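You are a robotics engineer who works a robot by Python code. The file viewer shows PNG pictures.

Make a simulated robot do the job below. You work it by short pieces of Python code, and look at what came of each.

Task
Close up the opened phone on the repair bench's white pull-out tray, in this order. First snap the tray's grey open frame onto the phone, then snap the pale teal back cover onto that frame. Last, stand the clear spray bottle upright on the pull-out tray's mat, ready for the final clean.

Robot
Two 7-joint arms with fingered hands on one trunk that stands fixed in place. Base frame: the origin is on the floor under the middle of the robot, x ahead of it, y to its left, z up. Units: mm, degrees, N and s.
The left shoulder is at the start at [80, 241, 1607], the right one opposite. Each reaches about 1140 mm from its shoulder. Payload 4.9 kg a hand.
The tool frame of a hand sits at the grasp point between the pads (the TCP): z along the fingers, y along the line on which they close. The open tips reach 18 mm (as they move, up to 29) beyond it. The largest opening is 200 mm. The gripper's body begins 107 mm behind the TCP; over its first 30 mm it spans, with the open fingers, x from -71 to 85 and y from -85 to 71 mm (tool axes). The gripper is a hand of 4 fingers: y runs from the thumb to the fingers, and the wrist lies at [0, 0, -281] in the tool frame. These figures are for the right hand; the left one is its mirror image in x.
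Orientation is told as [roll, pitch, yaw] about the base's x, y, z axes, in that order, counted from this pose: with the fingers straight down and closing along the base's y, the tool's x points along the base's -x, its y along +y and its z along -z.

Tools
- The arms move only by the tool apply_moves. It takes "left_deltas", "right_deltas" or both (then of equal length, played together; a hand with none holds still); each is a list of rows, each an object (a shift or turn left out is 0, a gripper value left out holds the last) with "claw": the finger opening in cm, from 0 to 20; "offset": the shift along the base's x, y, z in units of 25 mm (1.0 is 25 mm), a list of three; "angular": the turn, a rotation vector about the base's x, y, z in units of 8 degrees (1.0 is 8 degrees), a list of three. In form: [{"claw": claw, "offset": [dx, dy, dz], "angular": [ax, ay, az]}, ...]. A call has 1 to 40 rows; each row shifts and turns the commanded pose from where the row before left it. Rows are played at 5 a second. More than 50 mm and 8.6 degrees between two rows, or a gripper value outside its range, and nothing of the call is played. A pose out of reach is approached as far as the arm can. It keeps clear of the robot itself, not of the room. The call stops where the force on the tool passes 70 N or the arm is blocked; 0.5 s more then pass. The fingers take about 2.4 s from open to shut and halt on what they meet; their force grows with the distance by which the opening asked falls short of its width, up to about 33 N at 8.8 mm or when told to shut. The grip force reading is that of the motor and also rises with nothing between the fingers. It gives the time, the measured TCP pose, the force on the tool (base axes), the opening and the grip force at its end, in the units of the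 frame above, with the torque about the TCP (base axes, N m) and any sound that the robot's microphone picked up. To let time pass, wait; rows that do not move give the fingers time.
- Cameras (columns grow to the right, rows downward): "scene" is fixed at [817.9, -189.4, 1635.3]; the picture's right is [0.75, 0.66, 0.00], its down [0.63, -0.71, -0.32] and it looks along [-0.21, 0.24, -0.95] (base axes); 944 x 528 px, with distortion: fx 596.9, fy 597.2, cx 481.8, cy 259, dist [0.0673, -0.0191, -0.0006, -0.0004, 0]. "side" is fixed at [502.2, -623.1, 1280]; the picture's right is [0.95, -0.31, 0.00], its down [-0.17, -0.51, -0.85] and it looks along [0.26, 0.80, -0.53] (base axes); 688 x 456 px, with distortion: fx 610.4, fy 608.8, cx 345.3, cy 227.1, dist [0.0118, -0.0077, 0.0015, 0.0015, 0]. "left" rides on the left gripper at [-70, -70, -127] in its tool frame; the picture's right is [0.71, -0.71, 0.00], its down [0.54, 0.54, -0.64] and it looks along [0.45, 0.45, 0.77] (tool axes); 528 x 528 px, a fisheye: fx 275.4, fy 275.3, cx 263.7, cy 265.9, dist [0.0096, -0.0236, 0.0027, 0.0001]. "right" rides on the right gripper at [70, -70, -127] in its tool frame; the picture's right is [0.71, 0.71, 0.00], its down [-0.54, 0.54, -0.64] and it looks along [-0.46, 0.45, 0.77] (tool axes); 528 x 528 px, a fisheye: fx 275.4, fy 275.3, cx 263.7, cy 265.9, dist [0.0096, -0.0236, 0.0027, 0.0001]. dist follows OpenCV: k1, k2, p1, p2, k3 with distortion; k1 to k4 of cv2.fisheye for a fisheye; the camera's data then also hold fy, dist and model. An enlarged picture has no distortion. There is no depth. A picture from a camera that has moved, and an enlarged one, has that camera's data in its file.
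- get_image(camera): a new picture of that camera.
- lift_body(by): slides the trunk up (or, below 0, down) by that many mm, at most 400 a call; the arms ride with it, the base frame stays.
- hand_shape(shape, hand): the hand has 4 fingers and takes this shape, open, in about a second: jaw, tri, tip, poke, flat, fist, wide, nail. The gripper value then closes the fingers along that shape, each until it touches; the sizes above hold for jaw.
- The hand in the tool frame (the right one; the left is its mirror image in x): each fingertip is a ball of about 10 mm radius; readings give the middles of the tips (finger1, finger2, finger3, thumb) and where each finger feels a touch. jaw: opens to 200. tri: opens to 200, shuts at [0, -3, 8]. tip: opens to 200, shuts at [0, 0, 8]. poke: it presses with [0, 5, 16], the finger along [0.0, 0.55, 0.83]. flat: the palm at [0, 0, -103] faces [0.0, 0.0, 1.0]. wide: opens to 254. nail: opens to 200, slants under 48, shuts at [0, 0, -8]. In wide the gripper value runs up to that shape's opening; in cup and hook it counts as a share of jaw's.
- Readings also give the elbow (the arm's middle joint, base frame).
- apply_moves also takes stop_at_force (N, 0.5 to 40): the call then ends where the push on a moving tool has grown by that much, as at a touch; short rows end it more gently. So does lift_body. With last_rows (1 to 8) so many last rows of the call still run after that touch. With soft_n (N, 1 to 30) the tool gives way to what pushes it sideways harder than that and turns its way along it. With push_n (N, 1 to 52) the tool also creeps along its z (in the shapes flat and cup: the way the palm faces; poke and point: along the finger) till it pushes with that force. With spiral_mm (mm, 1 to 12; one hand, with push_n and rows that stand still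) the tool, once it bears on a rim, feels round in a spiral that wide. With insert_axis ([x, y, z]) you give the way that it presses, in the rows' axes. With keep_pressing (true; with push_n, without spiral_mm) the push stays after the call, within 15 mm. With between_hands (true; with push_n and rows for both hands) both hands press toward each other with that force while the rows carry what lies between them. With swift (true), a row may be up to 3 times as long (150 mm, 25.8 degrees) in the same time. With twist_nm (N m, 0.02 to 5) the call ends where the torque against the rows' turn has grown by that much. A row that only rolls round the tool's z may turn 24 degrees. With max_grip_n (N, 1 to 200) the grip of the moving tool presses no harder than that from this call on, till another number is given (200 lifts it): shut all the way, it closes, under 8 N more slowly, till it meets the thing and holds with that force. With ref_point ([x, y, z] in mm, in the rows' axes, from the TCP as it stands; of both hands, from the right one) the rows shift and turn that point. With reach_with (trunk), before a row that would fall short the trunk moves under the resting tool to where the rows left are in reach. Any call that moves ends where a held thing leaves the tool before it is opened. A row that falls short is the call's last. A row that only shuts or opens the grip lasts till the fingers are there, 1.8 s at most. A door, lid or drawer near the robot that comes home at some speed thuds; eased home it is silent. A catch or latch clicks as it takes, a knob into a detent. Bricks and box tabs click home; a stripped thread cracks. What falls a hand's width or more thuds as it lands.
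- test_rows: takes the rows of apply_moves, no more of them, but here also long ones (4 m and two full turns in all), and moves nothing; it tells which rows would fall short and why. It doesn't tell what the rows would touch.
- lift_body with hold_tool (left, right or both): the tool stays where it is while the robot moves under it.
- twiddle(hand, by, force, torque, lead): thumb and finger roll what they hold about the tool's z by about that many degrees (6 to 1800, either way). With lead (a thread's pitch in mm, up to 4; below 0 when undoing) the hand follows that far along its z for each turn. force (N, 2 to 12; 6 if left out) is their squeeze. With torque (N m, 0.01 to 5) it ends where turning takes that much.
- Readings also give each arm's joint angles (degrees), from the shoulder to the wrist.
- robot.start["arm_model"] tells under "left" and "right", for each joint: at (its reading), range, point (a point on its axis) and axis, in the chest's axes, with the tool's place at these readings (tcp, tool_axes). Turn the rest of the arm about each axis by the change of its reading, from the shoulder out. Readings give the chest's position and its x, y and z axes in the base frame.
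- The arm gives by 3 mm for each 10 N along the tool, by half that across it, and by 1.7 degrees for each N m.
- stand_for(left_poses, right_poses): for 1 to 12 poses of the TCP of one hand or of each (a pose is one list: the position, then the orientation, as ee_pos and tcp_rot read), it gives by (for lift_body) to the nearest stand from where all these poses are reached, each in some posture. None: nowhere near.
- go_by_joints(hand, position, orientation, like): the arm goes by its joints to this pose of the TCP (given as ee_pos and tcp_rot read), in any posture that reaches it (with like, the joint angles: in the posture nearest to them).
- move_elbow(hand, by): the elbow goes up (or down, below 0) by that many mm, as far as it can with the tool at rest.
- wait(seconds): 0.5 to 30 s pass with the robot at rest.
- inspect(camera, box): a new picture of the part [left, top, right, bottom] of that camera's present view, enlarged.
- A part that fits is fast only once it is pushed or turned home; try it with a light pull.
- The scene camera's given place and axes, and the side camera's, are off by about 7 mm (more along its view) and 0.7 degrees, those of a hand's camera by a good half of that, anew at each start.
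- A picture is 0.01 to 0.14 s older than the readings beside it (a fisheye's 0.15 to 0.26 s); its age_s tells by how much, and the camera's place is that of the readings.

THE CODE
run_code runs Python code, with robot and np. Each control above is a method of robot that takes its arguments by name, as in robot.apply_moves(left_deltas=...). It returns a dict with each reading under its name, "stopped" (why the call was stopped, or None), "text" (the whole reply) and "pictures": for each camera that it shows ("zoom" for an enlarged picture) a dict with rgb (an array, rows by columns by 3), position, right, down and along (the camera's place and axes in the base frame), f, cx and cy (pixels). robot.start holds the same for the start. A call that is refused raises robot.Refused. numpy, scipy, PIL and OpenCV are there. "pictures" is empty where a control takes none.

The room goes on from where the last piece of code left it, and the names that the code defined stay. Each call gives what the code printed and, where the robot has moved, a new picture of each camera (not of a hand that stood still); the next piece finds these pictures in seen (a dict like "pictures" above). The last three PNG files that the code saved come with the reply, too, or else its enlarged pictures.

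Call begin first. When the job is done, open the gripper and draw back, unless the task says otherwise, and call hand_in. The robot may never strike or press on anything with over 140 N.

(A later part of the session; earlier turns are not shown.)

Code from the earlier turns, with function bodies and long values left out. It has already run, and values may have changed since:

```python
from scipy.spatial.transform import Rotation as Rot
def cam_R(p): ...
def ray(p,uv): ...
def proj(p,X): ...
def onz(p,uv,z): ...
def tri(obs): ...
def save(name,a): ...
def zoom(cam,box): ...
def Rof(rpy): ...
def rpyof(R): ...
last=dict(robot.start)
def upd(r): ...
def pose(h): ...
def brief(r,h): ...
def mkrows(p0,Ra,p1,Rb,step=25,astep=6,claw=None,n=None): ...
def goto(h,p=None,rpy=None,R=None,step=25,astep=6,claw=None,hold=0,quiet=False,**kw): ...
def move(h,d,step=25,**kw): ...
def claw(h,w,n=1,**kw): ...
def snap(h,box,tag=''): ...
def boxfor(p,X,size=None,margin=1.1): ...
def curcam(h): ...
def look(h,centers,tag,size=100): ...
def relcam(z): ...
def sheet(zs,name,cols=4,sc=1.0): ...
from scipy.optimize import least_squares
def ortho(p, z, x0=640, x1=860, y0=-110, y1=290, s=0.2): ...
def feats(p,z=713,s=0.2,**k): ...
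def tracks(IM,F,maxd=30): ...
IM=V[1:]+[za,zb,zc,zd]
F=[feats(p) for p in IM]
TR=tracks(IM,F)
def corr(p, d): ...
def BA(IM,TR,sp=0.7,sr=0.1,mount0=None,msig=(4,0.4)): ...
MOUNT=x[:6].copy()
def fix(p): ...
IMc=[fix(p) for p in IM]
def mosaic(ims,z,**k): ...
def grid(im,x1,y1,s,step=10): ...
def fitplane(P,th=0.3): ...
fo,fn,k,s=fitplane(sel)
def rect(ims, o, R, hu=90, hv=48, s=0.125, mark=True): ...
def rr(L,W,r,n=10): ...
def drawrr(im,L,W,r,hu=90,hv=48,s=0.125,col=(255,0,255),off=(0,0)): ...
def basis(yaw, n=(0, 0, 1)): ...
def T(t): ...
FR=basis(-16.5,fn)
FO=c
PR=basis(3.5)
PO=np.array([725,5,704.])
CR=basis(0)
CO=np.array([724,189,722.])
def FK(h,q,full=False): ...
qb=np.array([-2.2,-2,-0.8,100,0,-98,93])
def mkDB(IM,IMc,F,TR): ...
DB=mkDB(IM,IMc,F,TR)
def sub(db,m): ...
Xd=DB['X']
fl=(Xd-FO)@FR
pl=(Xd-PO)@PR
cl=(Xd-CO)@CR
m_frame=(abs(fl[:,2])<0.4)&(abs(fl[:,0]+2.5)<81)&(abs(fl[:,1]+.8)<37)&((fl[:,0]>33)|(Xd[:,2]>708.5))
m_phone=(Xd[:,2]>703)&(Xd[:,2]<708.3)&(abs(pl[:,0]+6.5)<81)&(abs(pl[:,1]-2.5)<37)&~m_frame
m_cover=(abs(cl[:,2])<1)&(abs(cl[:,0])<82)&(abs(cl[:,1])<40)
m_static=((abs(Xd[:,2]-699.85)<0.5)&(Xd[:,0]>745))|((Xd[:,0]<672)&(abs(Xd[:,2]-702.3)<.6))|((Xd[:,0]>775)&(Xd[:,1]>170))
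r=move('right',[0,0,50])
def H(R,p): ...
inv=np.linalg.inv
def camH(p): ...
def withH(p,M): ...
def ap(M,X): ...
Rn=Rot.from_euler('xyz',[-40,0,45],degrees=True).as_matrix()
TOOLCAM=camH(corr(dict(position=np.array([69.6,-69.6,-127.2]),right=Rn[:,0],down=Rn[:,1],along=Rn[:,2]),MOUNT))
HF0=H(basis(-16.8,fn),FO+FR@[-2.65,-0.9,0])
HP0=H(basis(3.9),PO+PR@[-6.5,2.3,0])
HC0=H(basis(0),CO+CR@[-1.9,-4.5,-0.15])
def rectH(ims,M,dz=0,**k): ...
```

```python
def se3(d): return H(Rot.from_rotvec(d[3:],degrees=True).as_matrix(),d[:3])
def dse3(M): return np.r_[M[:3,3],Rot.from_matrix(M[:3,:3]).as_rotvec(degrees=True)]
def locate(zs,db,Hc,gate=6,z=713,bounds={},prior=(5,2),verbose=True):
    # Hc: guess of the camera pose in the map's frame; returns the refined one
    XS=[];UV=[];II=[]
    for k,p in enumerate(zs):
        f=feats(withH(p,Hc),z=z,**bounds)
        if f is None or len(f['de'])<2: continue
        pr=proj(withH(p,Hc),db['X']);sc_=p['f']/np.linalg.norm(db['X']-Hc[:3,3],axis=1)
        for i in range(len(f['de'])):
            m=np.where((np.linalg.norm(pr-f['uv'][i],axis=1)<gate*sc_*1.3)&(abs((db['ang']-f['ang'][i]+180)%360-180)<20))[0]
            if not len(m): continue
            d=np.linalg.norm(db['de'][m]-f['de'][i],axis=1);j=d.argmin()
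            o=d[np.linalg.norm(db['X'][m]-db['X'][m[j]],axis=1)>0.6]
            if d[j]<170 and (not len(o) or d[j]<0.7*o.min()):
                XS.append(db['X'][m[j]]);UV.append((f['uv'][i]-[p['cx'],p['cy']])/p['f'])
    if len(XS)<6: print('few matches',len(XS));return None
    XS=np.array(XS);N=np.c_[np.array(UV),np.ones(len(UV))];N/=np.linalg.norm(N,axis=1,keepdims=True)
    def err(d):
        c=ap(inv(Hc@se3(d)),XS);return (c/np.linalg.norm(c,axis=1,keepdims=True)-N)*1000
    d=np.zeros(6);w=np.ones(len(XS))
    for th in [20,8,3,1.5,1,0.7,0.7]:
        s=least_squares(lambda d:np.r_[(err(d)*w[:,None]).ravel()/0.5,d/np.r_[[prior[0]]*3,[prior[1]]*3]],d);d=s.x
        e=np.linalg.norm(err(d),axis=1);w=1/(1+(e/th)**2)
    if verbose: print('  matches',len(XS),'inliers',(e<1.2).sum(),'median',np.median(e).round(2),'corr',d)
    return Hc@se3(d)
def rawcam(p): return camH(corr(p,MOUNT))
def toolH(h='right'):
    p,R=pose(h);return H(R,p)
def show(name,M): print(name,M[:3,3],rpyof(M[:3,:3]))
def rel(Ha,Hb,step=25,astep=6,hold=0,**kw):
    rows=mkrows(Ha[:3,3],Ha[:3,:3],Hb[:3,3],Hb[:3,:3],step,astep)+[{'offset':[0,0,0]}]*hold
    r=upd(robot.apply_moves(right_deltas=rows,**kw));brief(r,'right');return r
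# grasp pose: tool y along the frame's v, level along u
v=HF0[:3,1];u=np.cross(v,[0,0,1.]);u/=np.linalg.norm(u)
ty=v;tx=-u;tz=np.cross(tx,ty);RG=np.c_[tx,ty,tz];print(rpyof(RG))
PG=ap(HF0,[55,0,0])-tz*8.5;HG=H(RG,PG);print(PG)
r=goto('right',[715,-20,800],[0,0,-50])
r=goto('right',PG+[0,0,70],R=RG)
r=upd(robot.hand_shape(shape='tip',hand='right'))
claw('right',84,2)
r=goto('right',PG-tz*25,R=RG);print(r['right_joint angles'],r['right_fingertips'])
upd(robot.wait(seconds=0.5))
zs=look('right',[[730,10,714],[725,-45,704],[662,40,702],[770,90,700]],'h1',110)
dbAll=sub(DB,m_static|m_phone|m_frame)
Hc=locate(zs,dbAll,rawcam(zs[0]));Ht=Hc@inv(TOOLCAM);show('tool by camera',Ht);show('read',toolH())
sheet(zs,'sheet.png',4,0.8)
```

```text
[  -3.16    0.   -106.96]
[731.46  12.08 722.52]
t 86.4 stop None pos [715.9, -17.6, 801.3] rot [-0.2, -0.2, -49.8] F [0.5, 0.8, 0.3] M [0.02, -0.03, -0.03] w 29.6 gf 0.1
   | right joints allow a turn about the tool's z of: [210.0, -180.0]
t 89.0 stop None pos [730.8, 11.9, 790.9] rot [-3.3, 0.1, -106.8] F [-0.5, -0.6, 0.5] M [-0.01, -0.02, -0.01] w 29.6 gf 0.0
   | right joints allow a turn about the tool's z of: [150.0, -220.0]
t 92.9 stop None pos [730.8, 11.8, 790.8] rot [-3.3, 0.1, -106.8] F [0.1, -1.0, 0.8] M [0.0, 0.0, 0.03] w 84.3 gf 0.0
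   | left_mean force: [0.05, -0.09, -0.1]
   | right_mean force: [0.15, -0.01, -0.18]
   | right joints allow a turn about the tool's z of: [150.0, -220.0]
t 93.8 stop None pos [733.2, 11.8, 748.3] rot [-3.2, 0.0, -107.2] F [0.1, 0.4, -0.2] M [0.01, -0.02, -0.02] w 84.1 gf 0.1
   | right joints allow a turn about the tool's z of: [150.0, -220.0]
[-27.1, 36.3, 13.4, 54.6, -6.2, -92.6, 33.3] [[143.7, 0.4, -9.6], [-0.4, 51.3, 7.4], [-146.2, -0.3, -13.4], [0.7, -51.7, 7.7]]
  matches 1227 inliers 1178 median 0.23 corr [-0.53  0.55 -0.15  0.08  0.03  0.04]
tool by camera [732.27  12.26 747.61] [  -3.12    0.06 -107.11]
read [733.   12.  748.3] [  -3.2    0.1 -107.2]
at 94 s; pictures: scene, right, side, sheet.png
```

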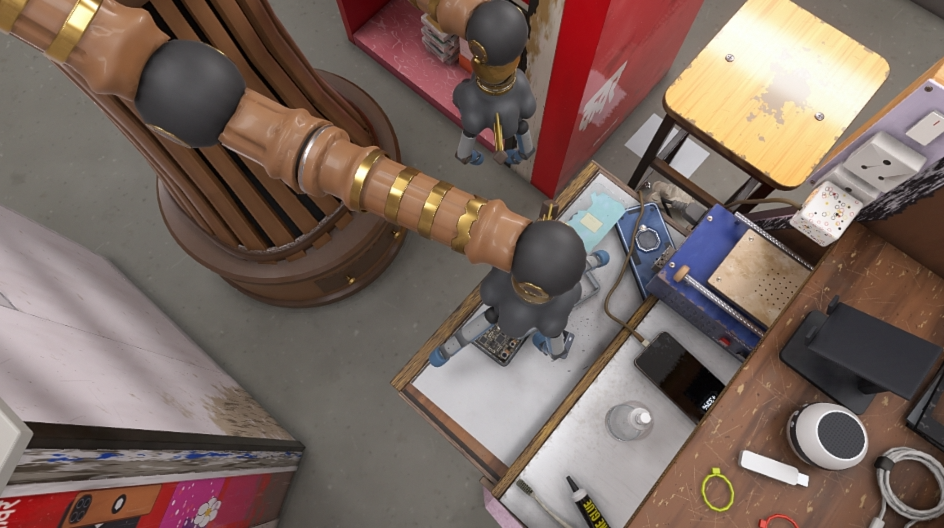

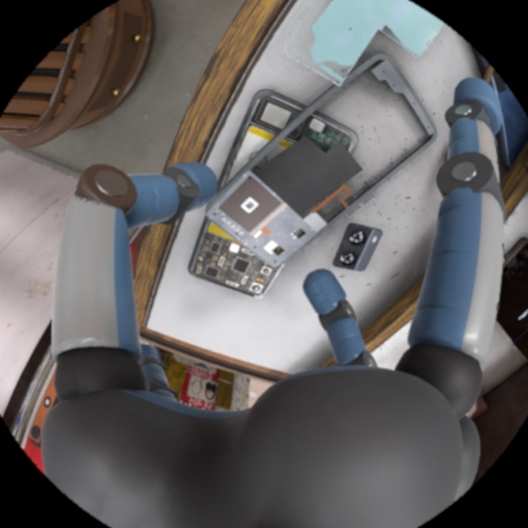

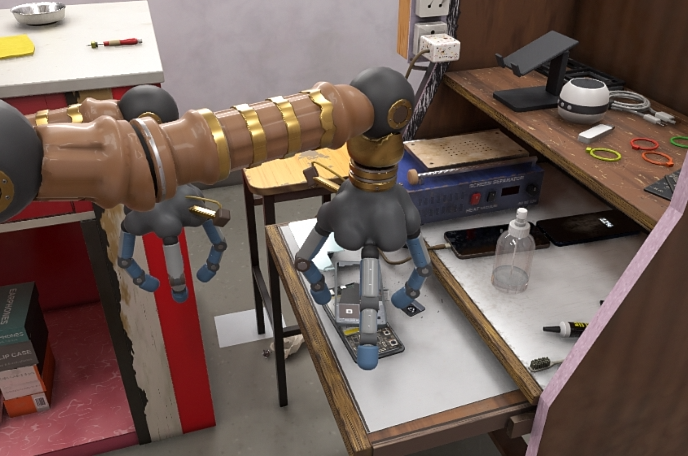

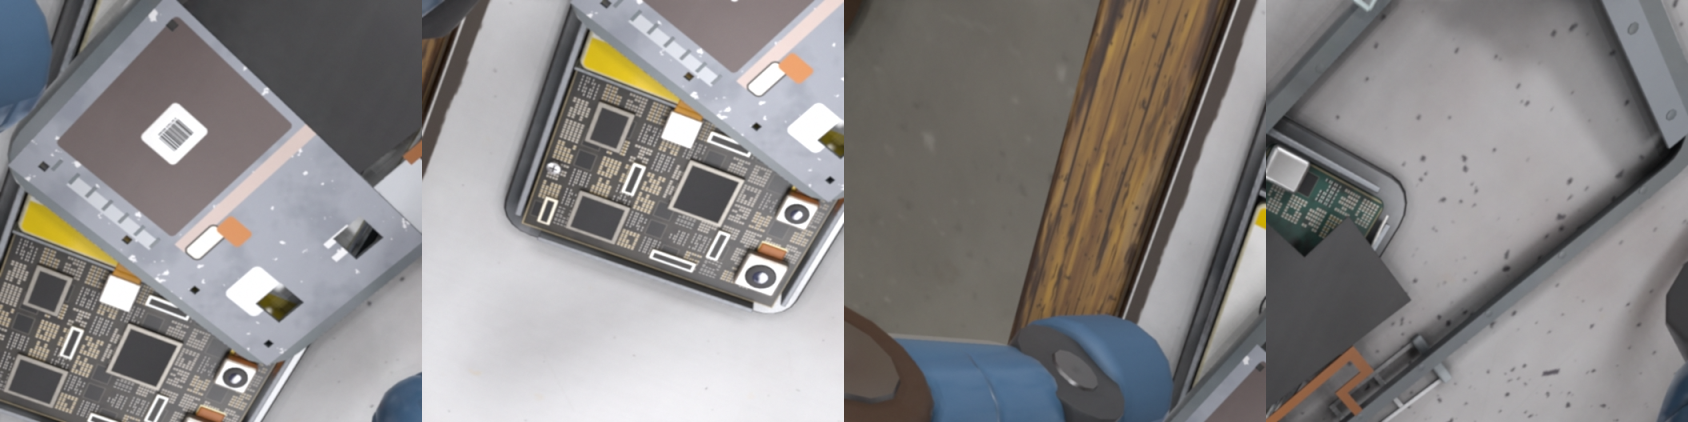

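```python
H1=HG.copy();H1[:3,3]-=tz*6
rel(Ht,H1,step=8)
r=move('right',tz*6,step=1,stop_at_force=2.5)
upd(robot.wait(seconds=0.5))
zs=look('right',[[730,10,714],[725,-45,704],[662,60,702],[770,90,700]],'h2',120)
Hc=locate(zs,sub(DB,m_static|m_phone),rawcam(zs[0]));Ht=Hc@inv(TOOLCAM);show('tool by camera',Ht);show('target',HG)
Hcf=locate(zs,sub(DB,m_frame),Hc);print('frame moved',dse3(inv(HF0)@Hc@inv(Hcf)@HF0))
print('tips in frame',ap(inv(HF0)@Ht,last['right_fingertips']))
zz=zoom('side',[290,255,430,365])
```

```text
t 95.2 stop None pos [731.9, 11.2, 727.2] rot [-3.2, 0.1, -107.2] F [1.4, -0.5, 0.5] M [0.0, 0.01, -0.01] w 84.1 gf 0.0
   | right joints allow a turn about the tool's z of: [150.0, -220.0]
t 96.9 stop None pos [731.6, 11.7, 722.0] rot [-3.2, 0.1, -107.2] F [-0.3, -0.3, 0.4] M [-0.04, 0.0, 0.0] w 84.1 gf 0.1
   | right joints allow a turn about the tool's z of: [150.0, -220.0]
  matches 874 inliers 845 median 0.24 corr [ 1.01  0.13  0.89  0.04 -0.05 -0.  ]
tool by camera [731.96  11.84 722.01] [  -3.17   -0.02 -107.11]
target [731.46  12.08 722.52] [  -3.16    0.   -106.96]
  matches 253 inliers 233 median 0.39 corr [-0.01 -0.19  0.11 -0.06 -0.01 -0.03]
frame moved [-0.08 -0.02  0.17 -0.03  0.06 -0.01]
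tips in frame [[-87.51   1.35  25.02]
 [ 55.65  51.87   0.58]
 [202.19  -0.11  13.84]
 [ 54.26 -51.13   0.37]]
at 97 s; pictures: scene, right, side, 150_zoom.png, 151_zoom.png, 152_zoom.png
```

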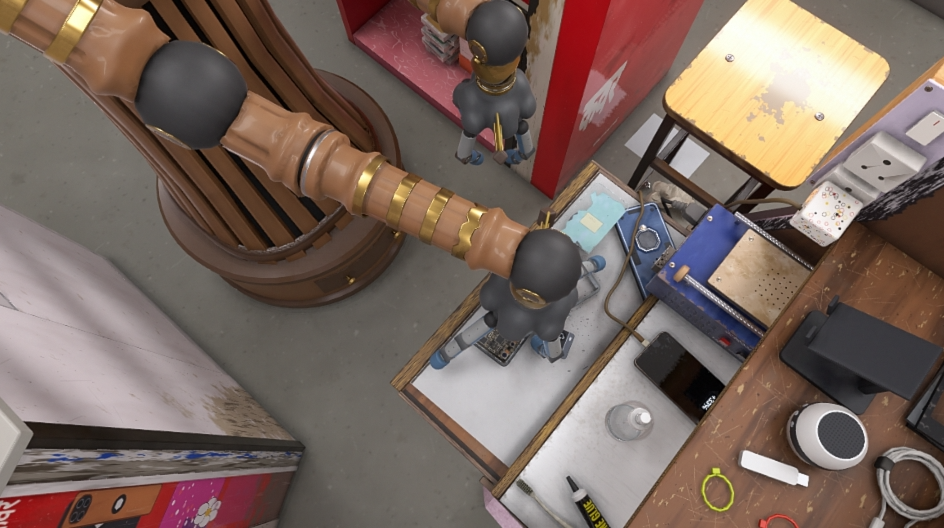

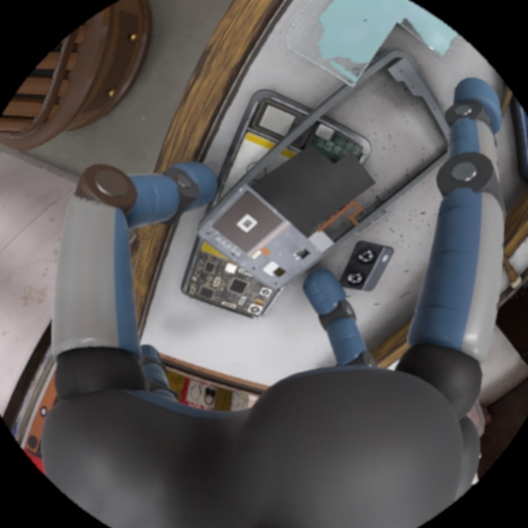

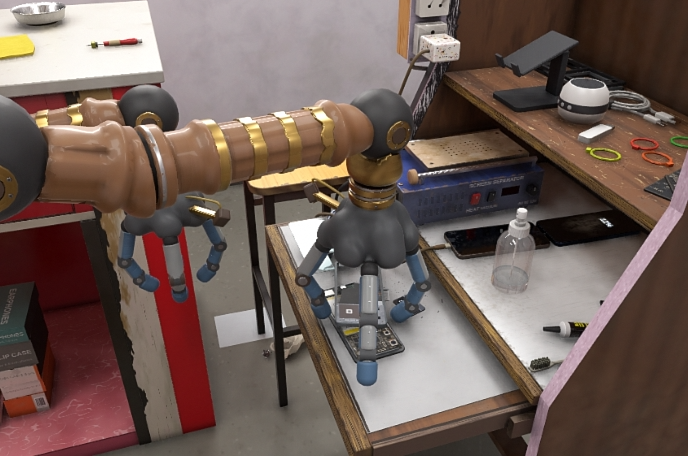

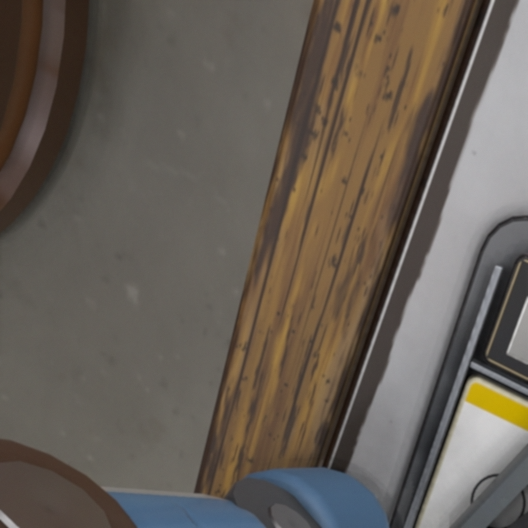

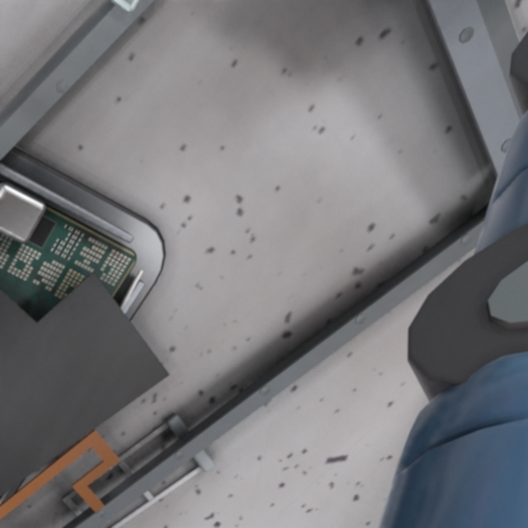

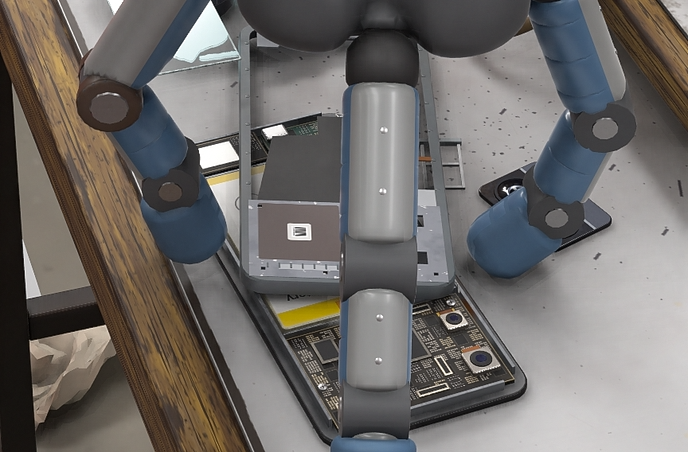

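```python
claw('right',77,1)
r=claw('right',60,3,max_grip_n=10);print(r['right_fingertips'])
def measure(tag,cs,objdb,H0,Hobj_guess=None,world=None,size=120,verbose=True):
    zs=look('right',cs,tag,size)
    Hc=locate(zs,world if world is not None else sub(DB,m_static),rawcam(zs[0]),verbose=verbose)
    return zs,Hc
zs=look('right',[[730,10,714],[725,-45,704],[662,60,702],[770,90,700]],'h3',120)
Hc=locate(zs,sub(DB,m_static),rawcam(zs[0]));Ht=Hc@inv(TOOLCAM);show('tool by camera',Ht)
Hcp=locate(zs,sub(DB,m_phone),Hc);print('phone moved',dse3(inv(HP0)@Hc@inv(Hcp)@HP0))
Hcf=locate(zs,sub(DB,m_frame),Hc);print('frame moved',dse3(inv(HF0)@Hc@inv(Hcf)@HF0))
CF=inv(Hcf)@HF0  # frame in camera
print('tips in frame',ap(inv(TOOLCAM@CF),last['right_fingertips']))
zz=zoom('side',[290,255,430,365])
```

```text
t 98.5 stop None pos [731.7, 11.8, 722.2] rot [-3.0, 0.0, -107.1] F [-0.1, 0.3, -0.2] M [-0.03, -0.03, 0.0] w 76.0 gf 0.1
   | left_mean force: [0.18, -0.11, 0.13]
   | right_mean force: [-0.3, -0.09, 0.17]
   | right joints allow a turn about the tool's z of: [150.0, -220.0]
t 100.0 stop None pos [731.7, 11.7, 721.9] rot [-3.2, 0.0, -107.1] F [0.0, -0.8, -0.2] M [-0.01, -0.01, 0.03] w 69.1 gf 9.7
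   | left_mean force: [-0.11, -0.02, 0.07]
   | right_mean force: [-0.17, -0.24, 0.23]
   | right_touch: [-, [0.1, 37.8, 8.6], -, [0.7, -35.7, 8.3]]
   | right joints allow a turn about the tool's z of: [150.0, -220.0]
[[125.1, 0.5, 0.7], [-0.2, 44.6, 7.4], [-125.6, -0.8, 1.0], [0.5, -43.2, 8.6]]
  matches 75 inliers 70 median 0.13 corr [ 0.82  0.43  0.98  0.14  0.01 -0.01]
tool by camera [731.86  11.79 721.85] [  -3.22    0.08 -107.07]
  matches 768 inliers 741 median 0.25 corr [ 0.14 -0.25 -0.11 -0.08 -0.04  0.02]
phone moved [ 0.04  0.   -0.06 -0.01  0.09  0.04]
  matches 237 inliers 216 median 0.37 corr [-1.07 -1.33 -0.08 -0.1  -0.14  0.58]
frame moved [-0.34  1.    0.52 -0.23 -0.11  0.54]
tips in frame [[-69.01   0.82  13.44]
 [ 56.21  43.56  -0.06]
 [181.25  -3.24  -0.74]
 [ 54.46 -44.22  -1.47]]
at 100 s; pictures: scene, right, side, 159_zoom.png, 160_zoom.png, 161_zoom.png
```

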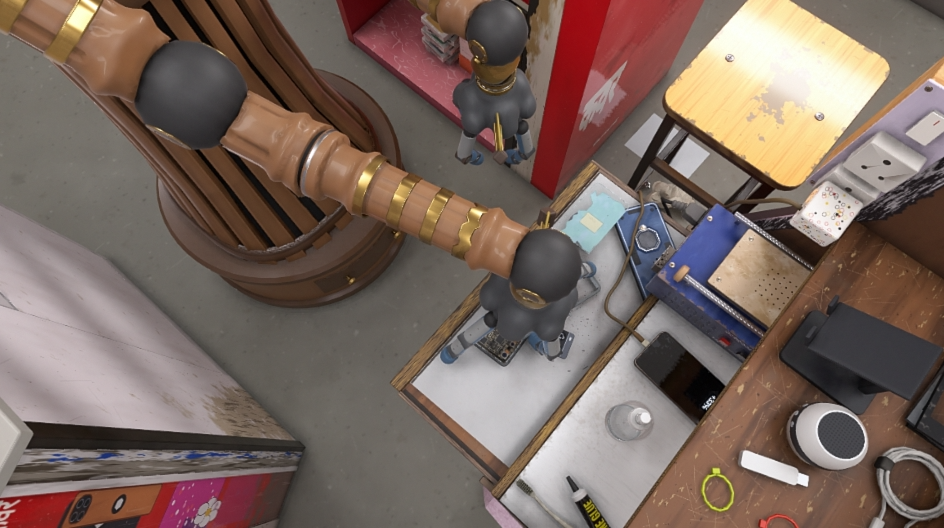

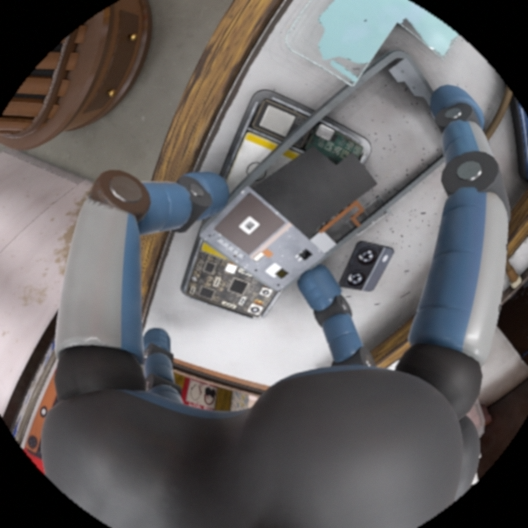

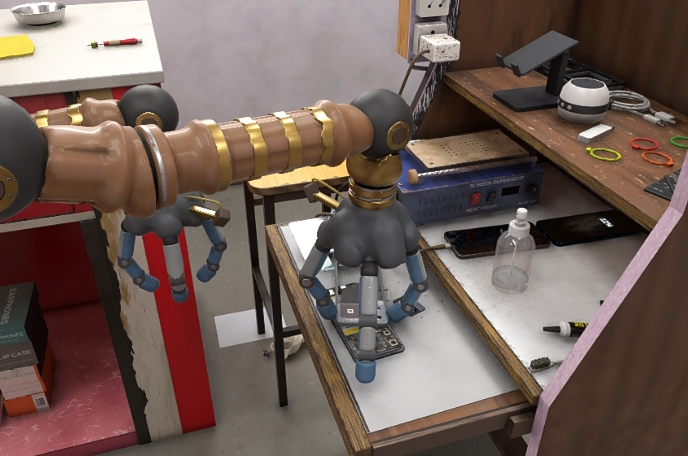

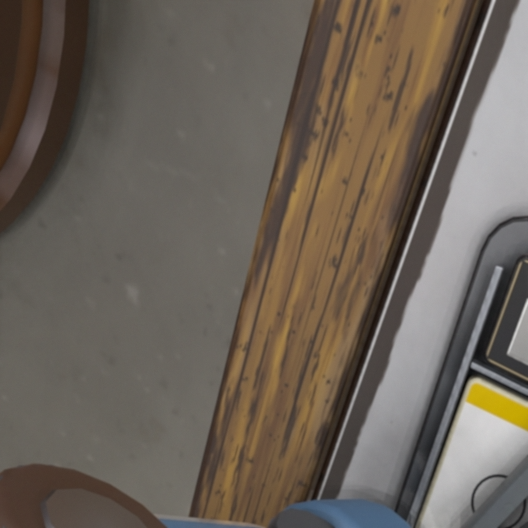

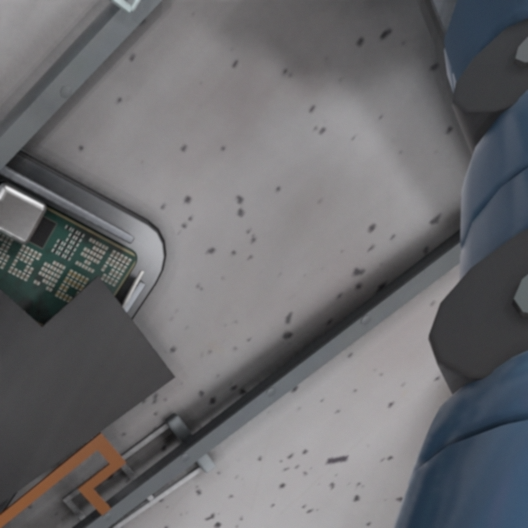

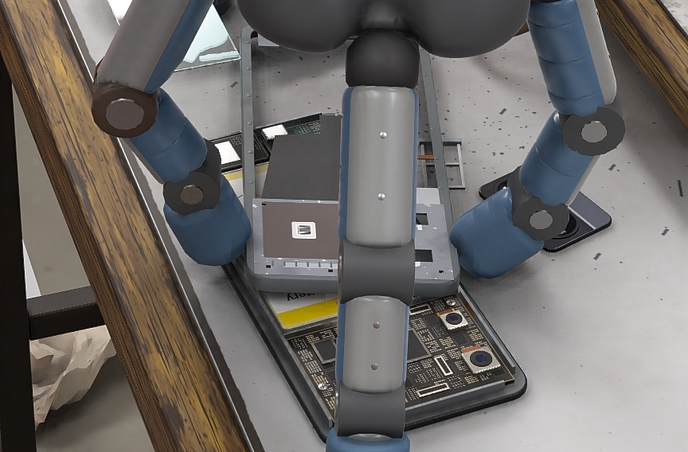

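```python
r=move('right',[0,0,4],step=2)
r=move('right',[6,-10,1],step=4)
upd(robot.wait(seconds=0.5));print(last['right_fingertips'])
zs=look('right',[[735,0,718],[725,-45,704],[662,60,702],[770,90,700]],'h4',120)
Hc=locate(zs,sub(DB,m_static),rawcam(zs[0]));Ht=Hc@inv(TOOLCAM);show('tool by camera',Ht)
Hcp=locate(zs,sub(DB,m_phone),Hc);print('phone moved',dse3(inv(HP0)@Hc@inv(Hcp)@HP0))
Hcf=locate(zs,sub(DB,m_frame),HF0@inv(CF));CF2=inv(Hcf)@HF0;print('frame moved in hand',dse3(inv(CF)@CF2));CF=CF2
print('frame corners',ap(Hc@CF,[[-81,-36,0],[-81,36,0],[81,36,0],[81,-36,0]]))
zz=zoom('side',[290,245,430,355])
```

```text
t 100.7 stop None pos [732.7, 11.1, 725.8] rot [-3.1, 0.0, -107.1] F [0.0, 0.8, 1.0] M [-0.04, -0.01, 0.02] w 69.1 gf 10.4
   | right_touch: [-, [-0.4, 37.8, 7.9], -, [0.1, -36.5, 7.7]]
   | right joints allow a turn about the tool's z of: [150.0, -220.0]
t 101.7 stop None pos [737.5, 1.5, 726.3] rot [-3.1, 0.0, -107.1] F [0.3, 0.1, -0.5] M [0.02, 0.01, 0.0] w 69.1 gf 9.8
   | right_touch: [-, [0.8, 38.3, 7.9], -, [-0.7, -36.3, 8.4]]
   | right joints allow a turn about the tool's z of: [150.0, -220.0]
[[116.2, -0.5, 6.4], [-0.2, 44.6, 7.4], [-116.3, 0.2, 6.2], [0.5, -43.2, 8.6]]
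  matches 48 inliers 47 median 0.07 corr [-0.16 -0.45  0.74 -0.03 -0.14 -0.08]
tool by camera [737.97   1.59 726.79] [  -3.13   -0.13 -107.12]
  matches 515 inliers 502 median 0.24 corr [-0.6   0.23  0.16  0.09  0.19  0.08]
phone moved [-0.02 -0.04  0.13 -0.15 -0.17 -0.05]
  matches 270 inliers 244 median 0.35 corr [-3.66  3.96  0.33  1.35  1.18  0.9 ]
frame moved in hand [ 0.08  0.07 -2.07 -0.13 -2.   -0.07]
frame corners [[742.18 142.11 709.03]
 [811.07 121.6  704.7 ]
 [765.89 -33.27 719.56]
 [697.01 -12.76 723.9 ]]
at 102 s; pictures: scene, right, side, 169_zoom.png, 170_zoom.png, 171_zoom.png
```

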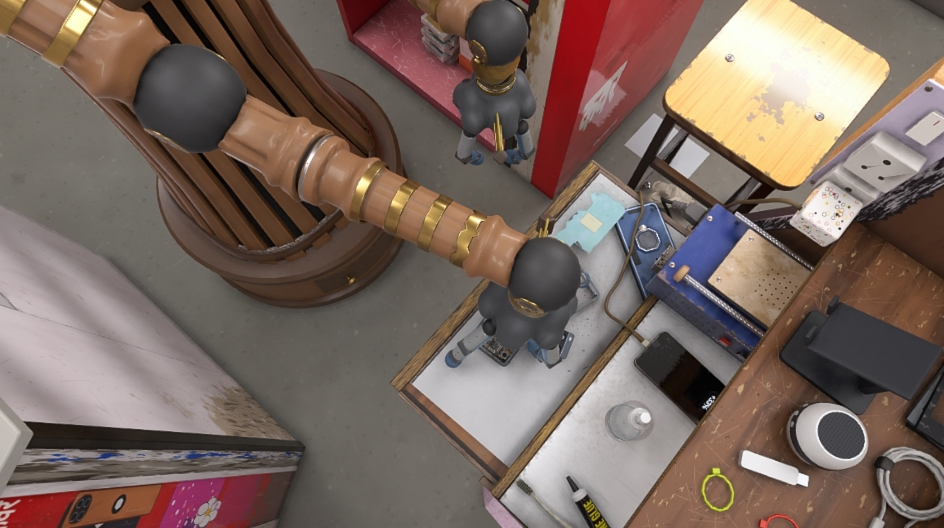

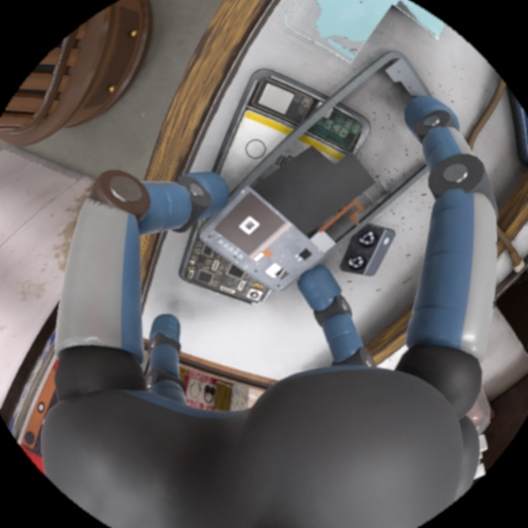

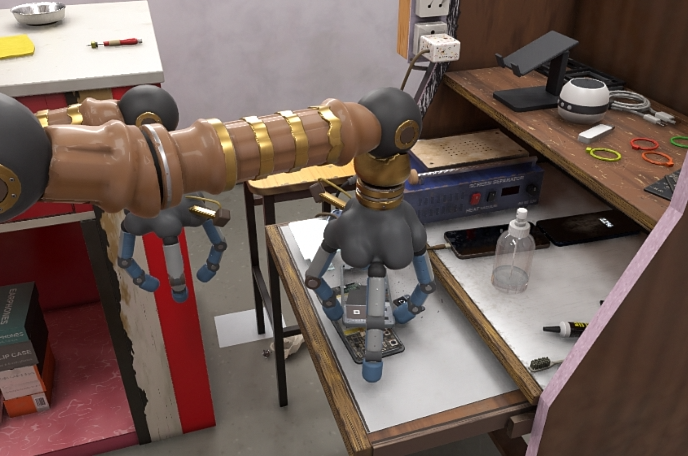

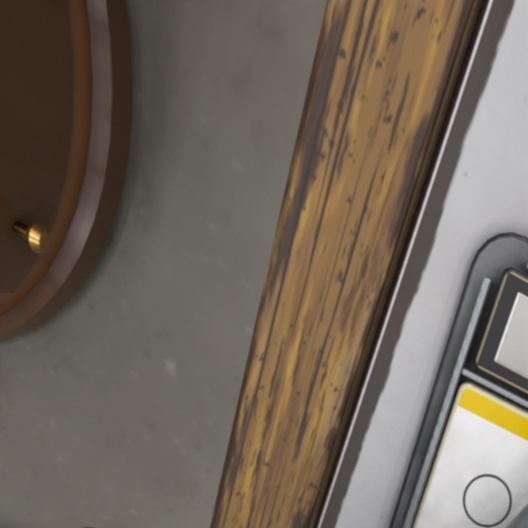

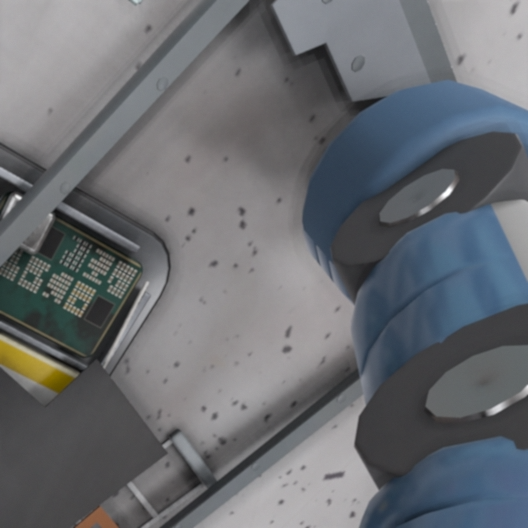

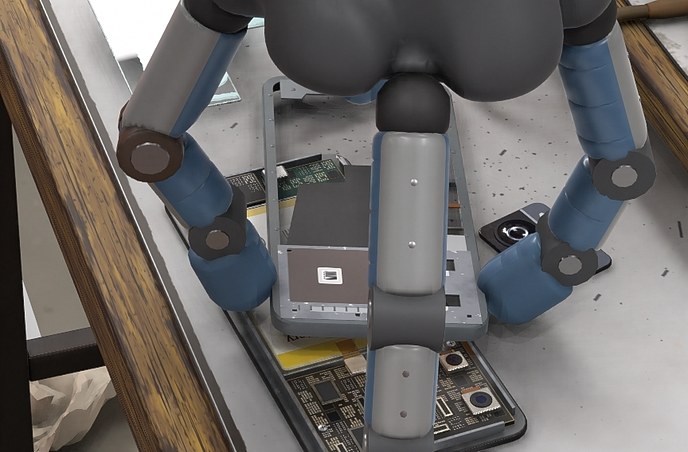

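```python
def state(tag,phone=True,pr=True):
    global CF,Hc,Ht,zs,HPc
    zs=look('right',[ap(toolH(),[0,0,8]),[725,-45,704],[662,60,702],[740,70,700]],tag,120)
    Hc=locate(zs,sub(DB,m_static),rawcam(zs[0]),verbose=False)
    if Hc is None: Hc=rawcam(zs[0])
    Ht=Hc@inv(TOOLCAM);show('tool',Ht)
    Hcf=locate(zs,sub(DB,m_frame),HF0@inv(CF),verbose=False);CF2=inv(Hcf)@HF0;print('frame moved in hand',dse3(inv(CF)@CF2));CF=CF2
    print('frame in tool',dse3(inv(H(np.diag([-1.,1,-1]),[0,0,0]))@TOOLCAM@CF))
    print('corner z',ap(Hc@CF,[[-81,-36,0],[-81,36,0],[81,36,0],[81,-36,0]])[:,2],'tips',last['right_fingertips'],last['right_finger_force'])
r=upd(robot.wait(seconds=1.0));print(r['right_fingertips'])
state('s1')
r=move('right',[0,0,5],step=2.5);state('s2')
```

```text
[[116.2, -0.5, 6.4], [-0.2, 44.6, 7.4], [-116.3, 0.2, 6.2], [0.5, -43.2, 8.6]]
tool [737.9    1.75 726.89] [  -3.09   -0.32 -107.12]
frame moved in hand [ 0.01 -0.03 -0.01  0.04  0.02  0.03]
frame in tool [-55.24   0.45 -12.37  -0.26  -5.16   0.6 ]
corner z [708.66 704.42 719.75 724.  ] tips [[116.2, -0.5, 6.4], [-0.2, 44.6, 7.4], [-116.3, 0.2, 6.2], [0.5, -43.2, 8.6]] 9.9
t 104.0 stop None pos [738.9, 0.4, 732.7] rot [-3.1, 0.0, -107.2] F [0.5, -0.1, 0.8] M [0.01, 0.0, 0.01] w 69.1 gf 10.3
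   | right_touch: [-, [0.2, 37.4, 8.0], -, [-0.7, -36.4, 8.2]]
   | right joints allow a turn about the tool's z of: [150.0, -220.0]
tool [737.89   0.99 731.08] [  -3.19   -0.01 -107.11]
frame moved in hand [-0.    0.03 -0.69  0.05 -0.72 -0.  ]
frame in tool [-55.18   0.47 -13.05  -0.2   -5.88   0.6 ]
corner z [711.9  707.6  724.11 728.41] tips [[116.2, -0.5, 6.4], [-0.2, 44.6, 7.4], [-116.3, 0.2, 6.2], [0.5, -43.2, 8.6]] 10.3
at 104 s; pictures: scene, right, side, 182_zoom.png, 183_zoom.png, 184_zoom.png
```

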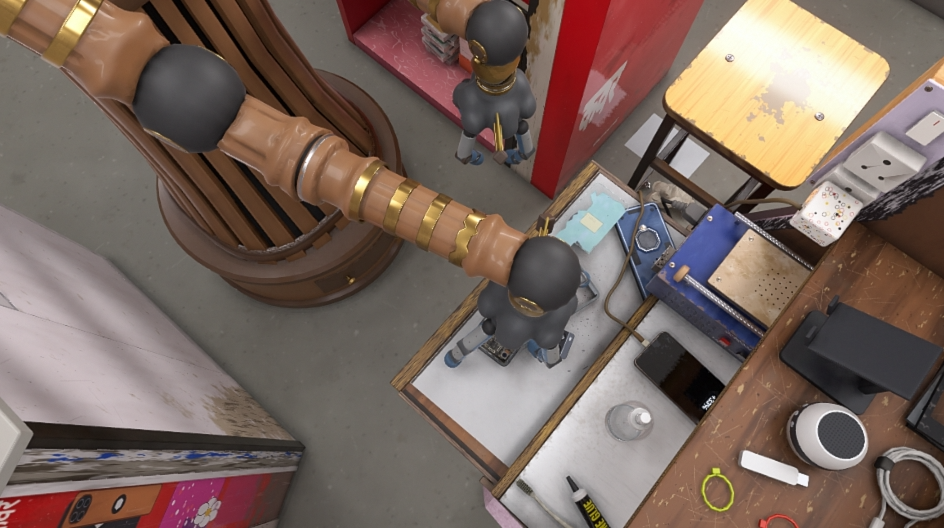

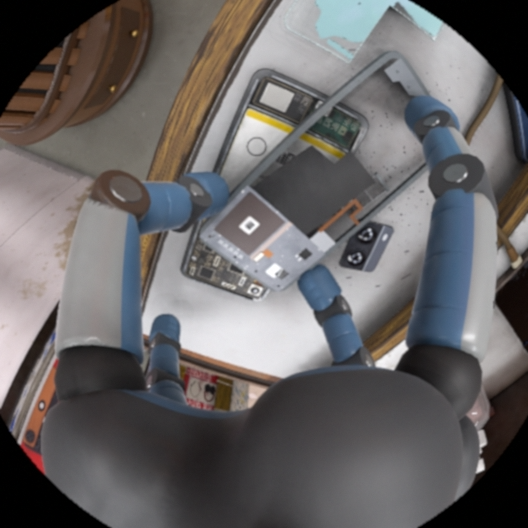

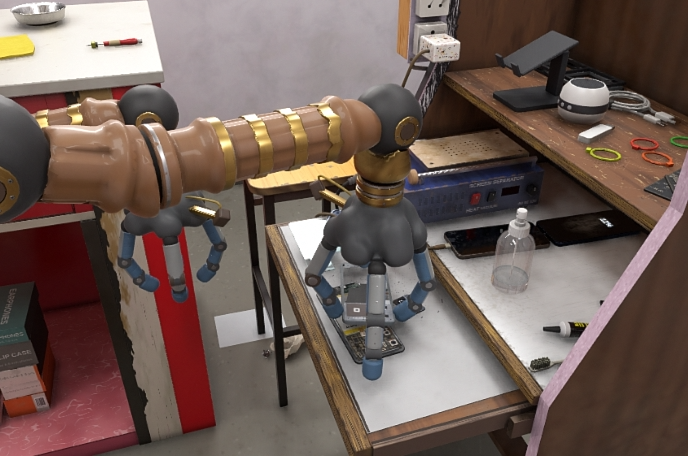

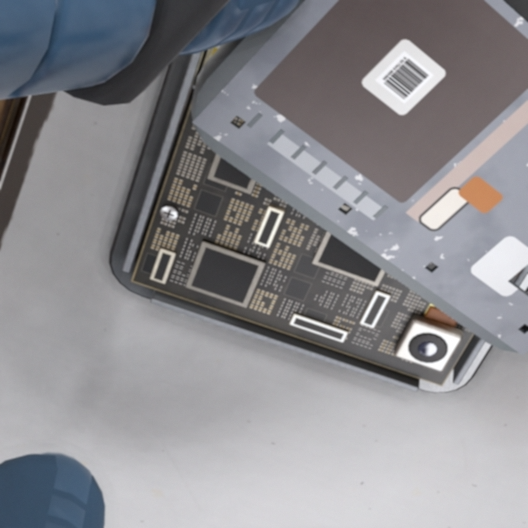

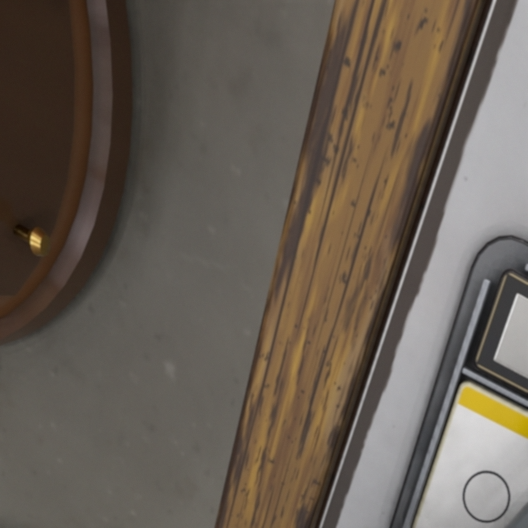

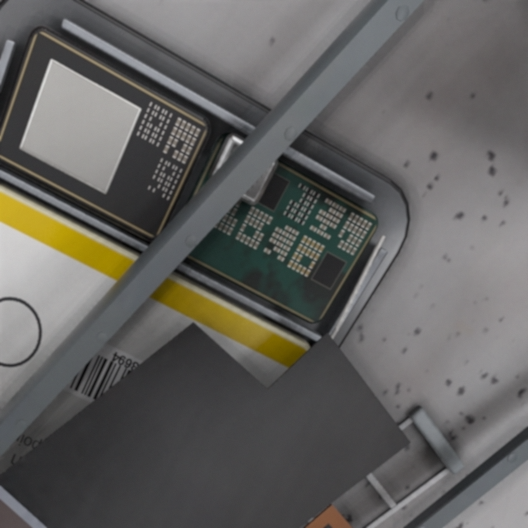

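```python
r=claw('right',66,5,max_grip_n=200);print(r['right_fingertips'])
r=upd(robot.wait(seconds=1.0));print(r['right_fingertips'],r['right_finger_force'])
state('s3')
```

```text
t 105.2 stop None pos [738.9, 0.3, 732.6] rot [-3.2, 0.0, -107.1] F [0.0, 0.1, -0.1] M [-0.05, -0.03, -0.03] w 68.6 gf 9.5
   | left_mean force: [-0.15, -0.13, -0.01]
   | right_mean force: [-0.11, 0.22, -0.11]
   | right_touch: [-, [1.2, 38.9, 8.1], -, [-0.4, -36.1, 8.3]]
   | right joints allow a turn about the tool's z of: [150.0, -220.0]
[[116.2, -0.5, 6.4], [-0.2, 44.6, 7.4], [-116.3, 0.2, 6.2], [0.5, -43.2, 8.6]]
[[116.2, -0.5, 6.4], [-0.2, 44.6, 7.4], [-116.3, 0.2, 6.2], [0.5, -43.2, 8.6]] 10.2
tool [738.23   1.29 731.77] [  -3.15   -0.09 -107.11]
frame moved in hand [-0.03 -0.07 -0.4   0.3  -0.39 -0.07]
frame in tool [-55.16   0.4  -13.45   0.1   -6.27   0.55]
corner z [711.24 707.37 725.21 729.08] tips [[116.2, -0.5, 6.4], [-0.2, 44.6, 7.4], [-116.3, 0.2, 6.2], [0.5, -43.2, 8.6]] 10.2
at 106 s; pictures: scene, side, 190_zoom.png, 191_zoom.png, 192_zoom.png
```

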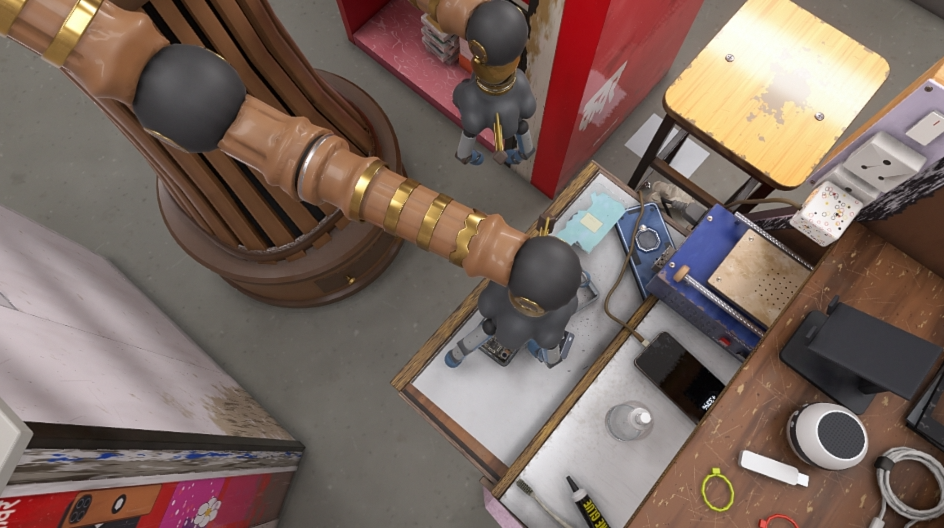

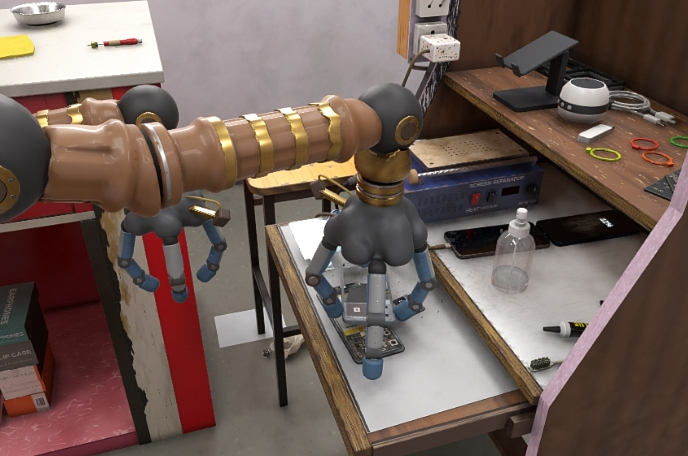

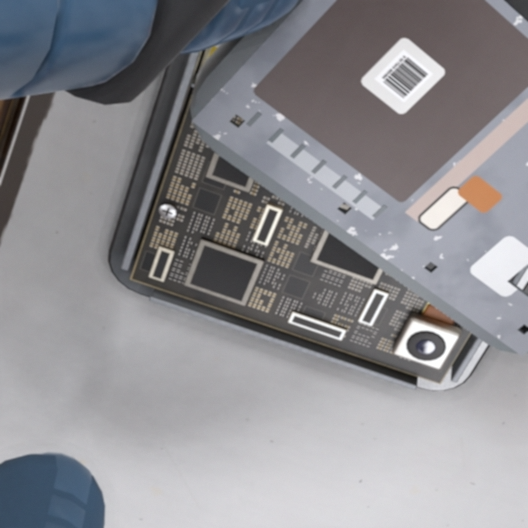

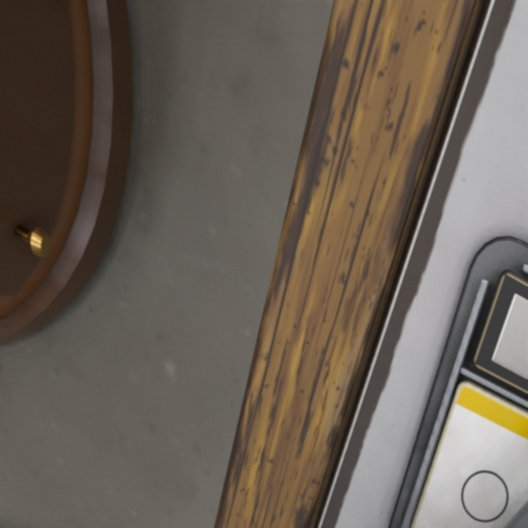

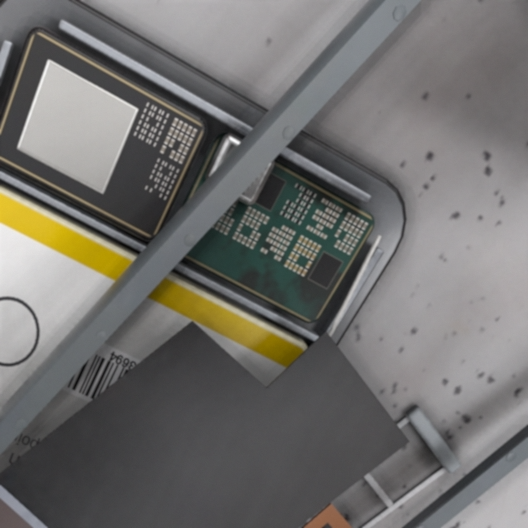

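```python
r=claw('right',62.5,5);print(r['right_fingertips'])
state('s4')
r=upd(robot.wait(seconds=2.0));print(r['right_fingertips'],r['right_finger_force'])
state('s5')
```

```text
t 107.4 stop None pos [738.9, 0.4, 732.5] rot [-3.2, 0.0, -107.1] F [0.2, -0.1, -0.1] M [0.01, -0.02, -0.01] w 69.1 gf 25.0
   | left_mean force: [0.02, 0.1, -0.18]
   | right_mean force: [-0.08, -0.11, 0.01]
   | right_touch: [-, [0.1, 39.4, 7.4], -, [0.2, -35.4, 8.0]]
   | right joints allow a turn about the tool's z of: [150.0, -220.0]
[[116.2, -0.5, 6.4], [-0.2, 44.6, 7.4], [-116.3, 0.2, 6.2], [0.3, -41.6, 8.0]]
tool [738.21   1.43 732.07] [  -3.06   -0.33 -107.14]
frame moved in hand [ 0.06  0.55  0.45 -0.42 -0.04  0.04]
frame in tool [-55.15   0.95 -13.    -0.32  -6.31   0.56]
corner z [711.56 707.26 725.89 730.18] tips [[116.2, -0.5, 6.4], [-0.2, 44.6, 7.4], [-116.3, 0.2, 6.2], [0.3, -41.6, 8.0]] 25.0
[[116.2, -0.5, 6.4], [-0.2, 44.6, 7.4], [-116.3, 0.2, 6.2], [0.3, -41.6, 8.0]] 24.7
tool [738.24   1.51 732.1 ] [  -3.12   -0.42 -107.19]
frame moved in hand [ 0.   -0.   -0.02  0.02 -0.01  0.01]
frame in tool [-55.15   0.95 -13.02  -0.3   -6.33   0.57]
corner z [711.35 707.01 725.93 730.27] tips [[116.2, -0.5, 6.4], [-0.2, 44.6, 7.4], [-116.3, 0.2, 6.2], [0.3, -41.6, 8.0]] 24.7
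at 109 s; pictures: scene, side, 203_zoom.png, 204_zoom.png, 205_zoom.png
```

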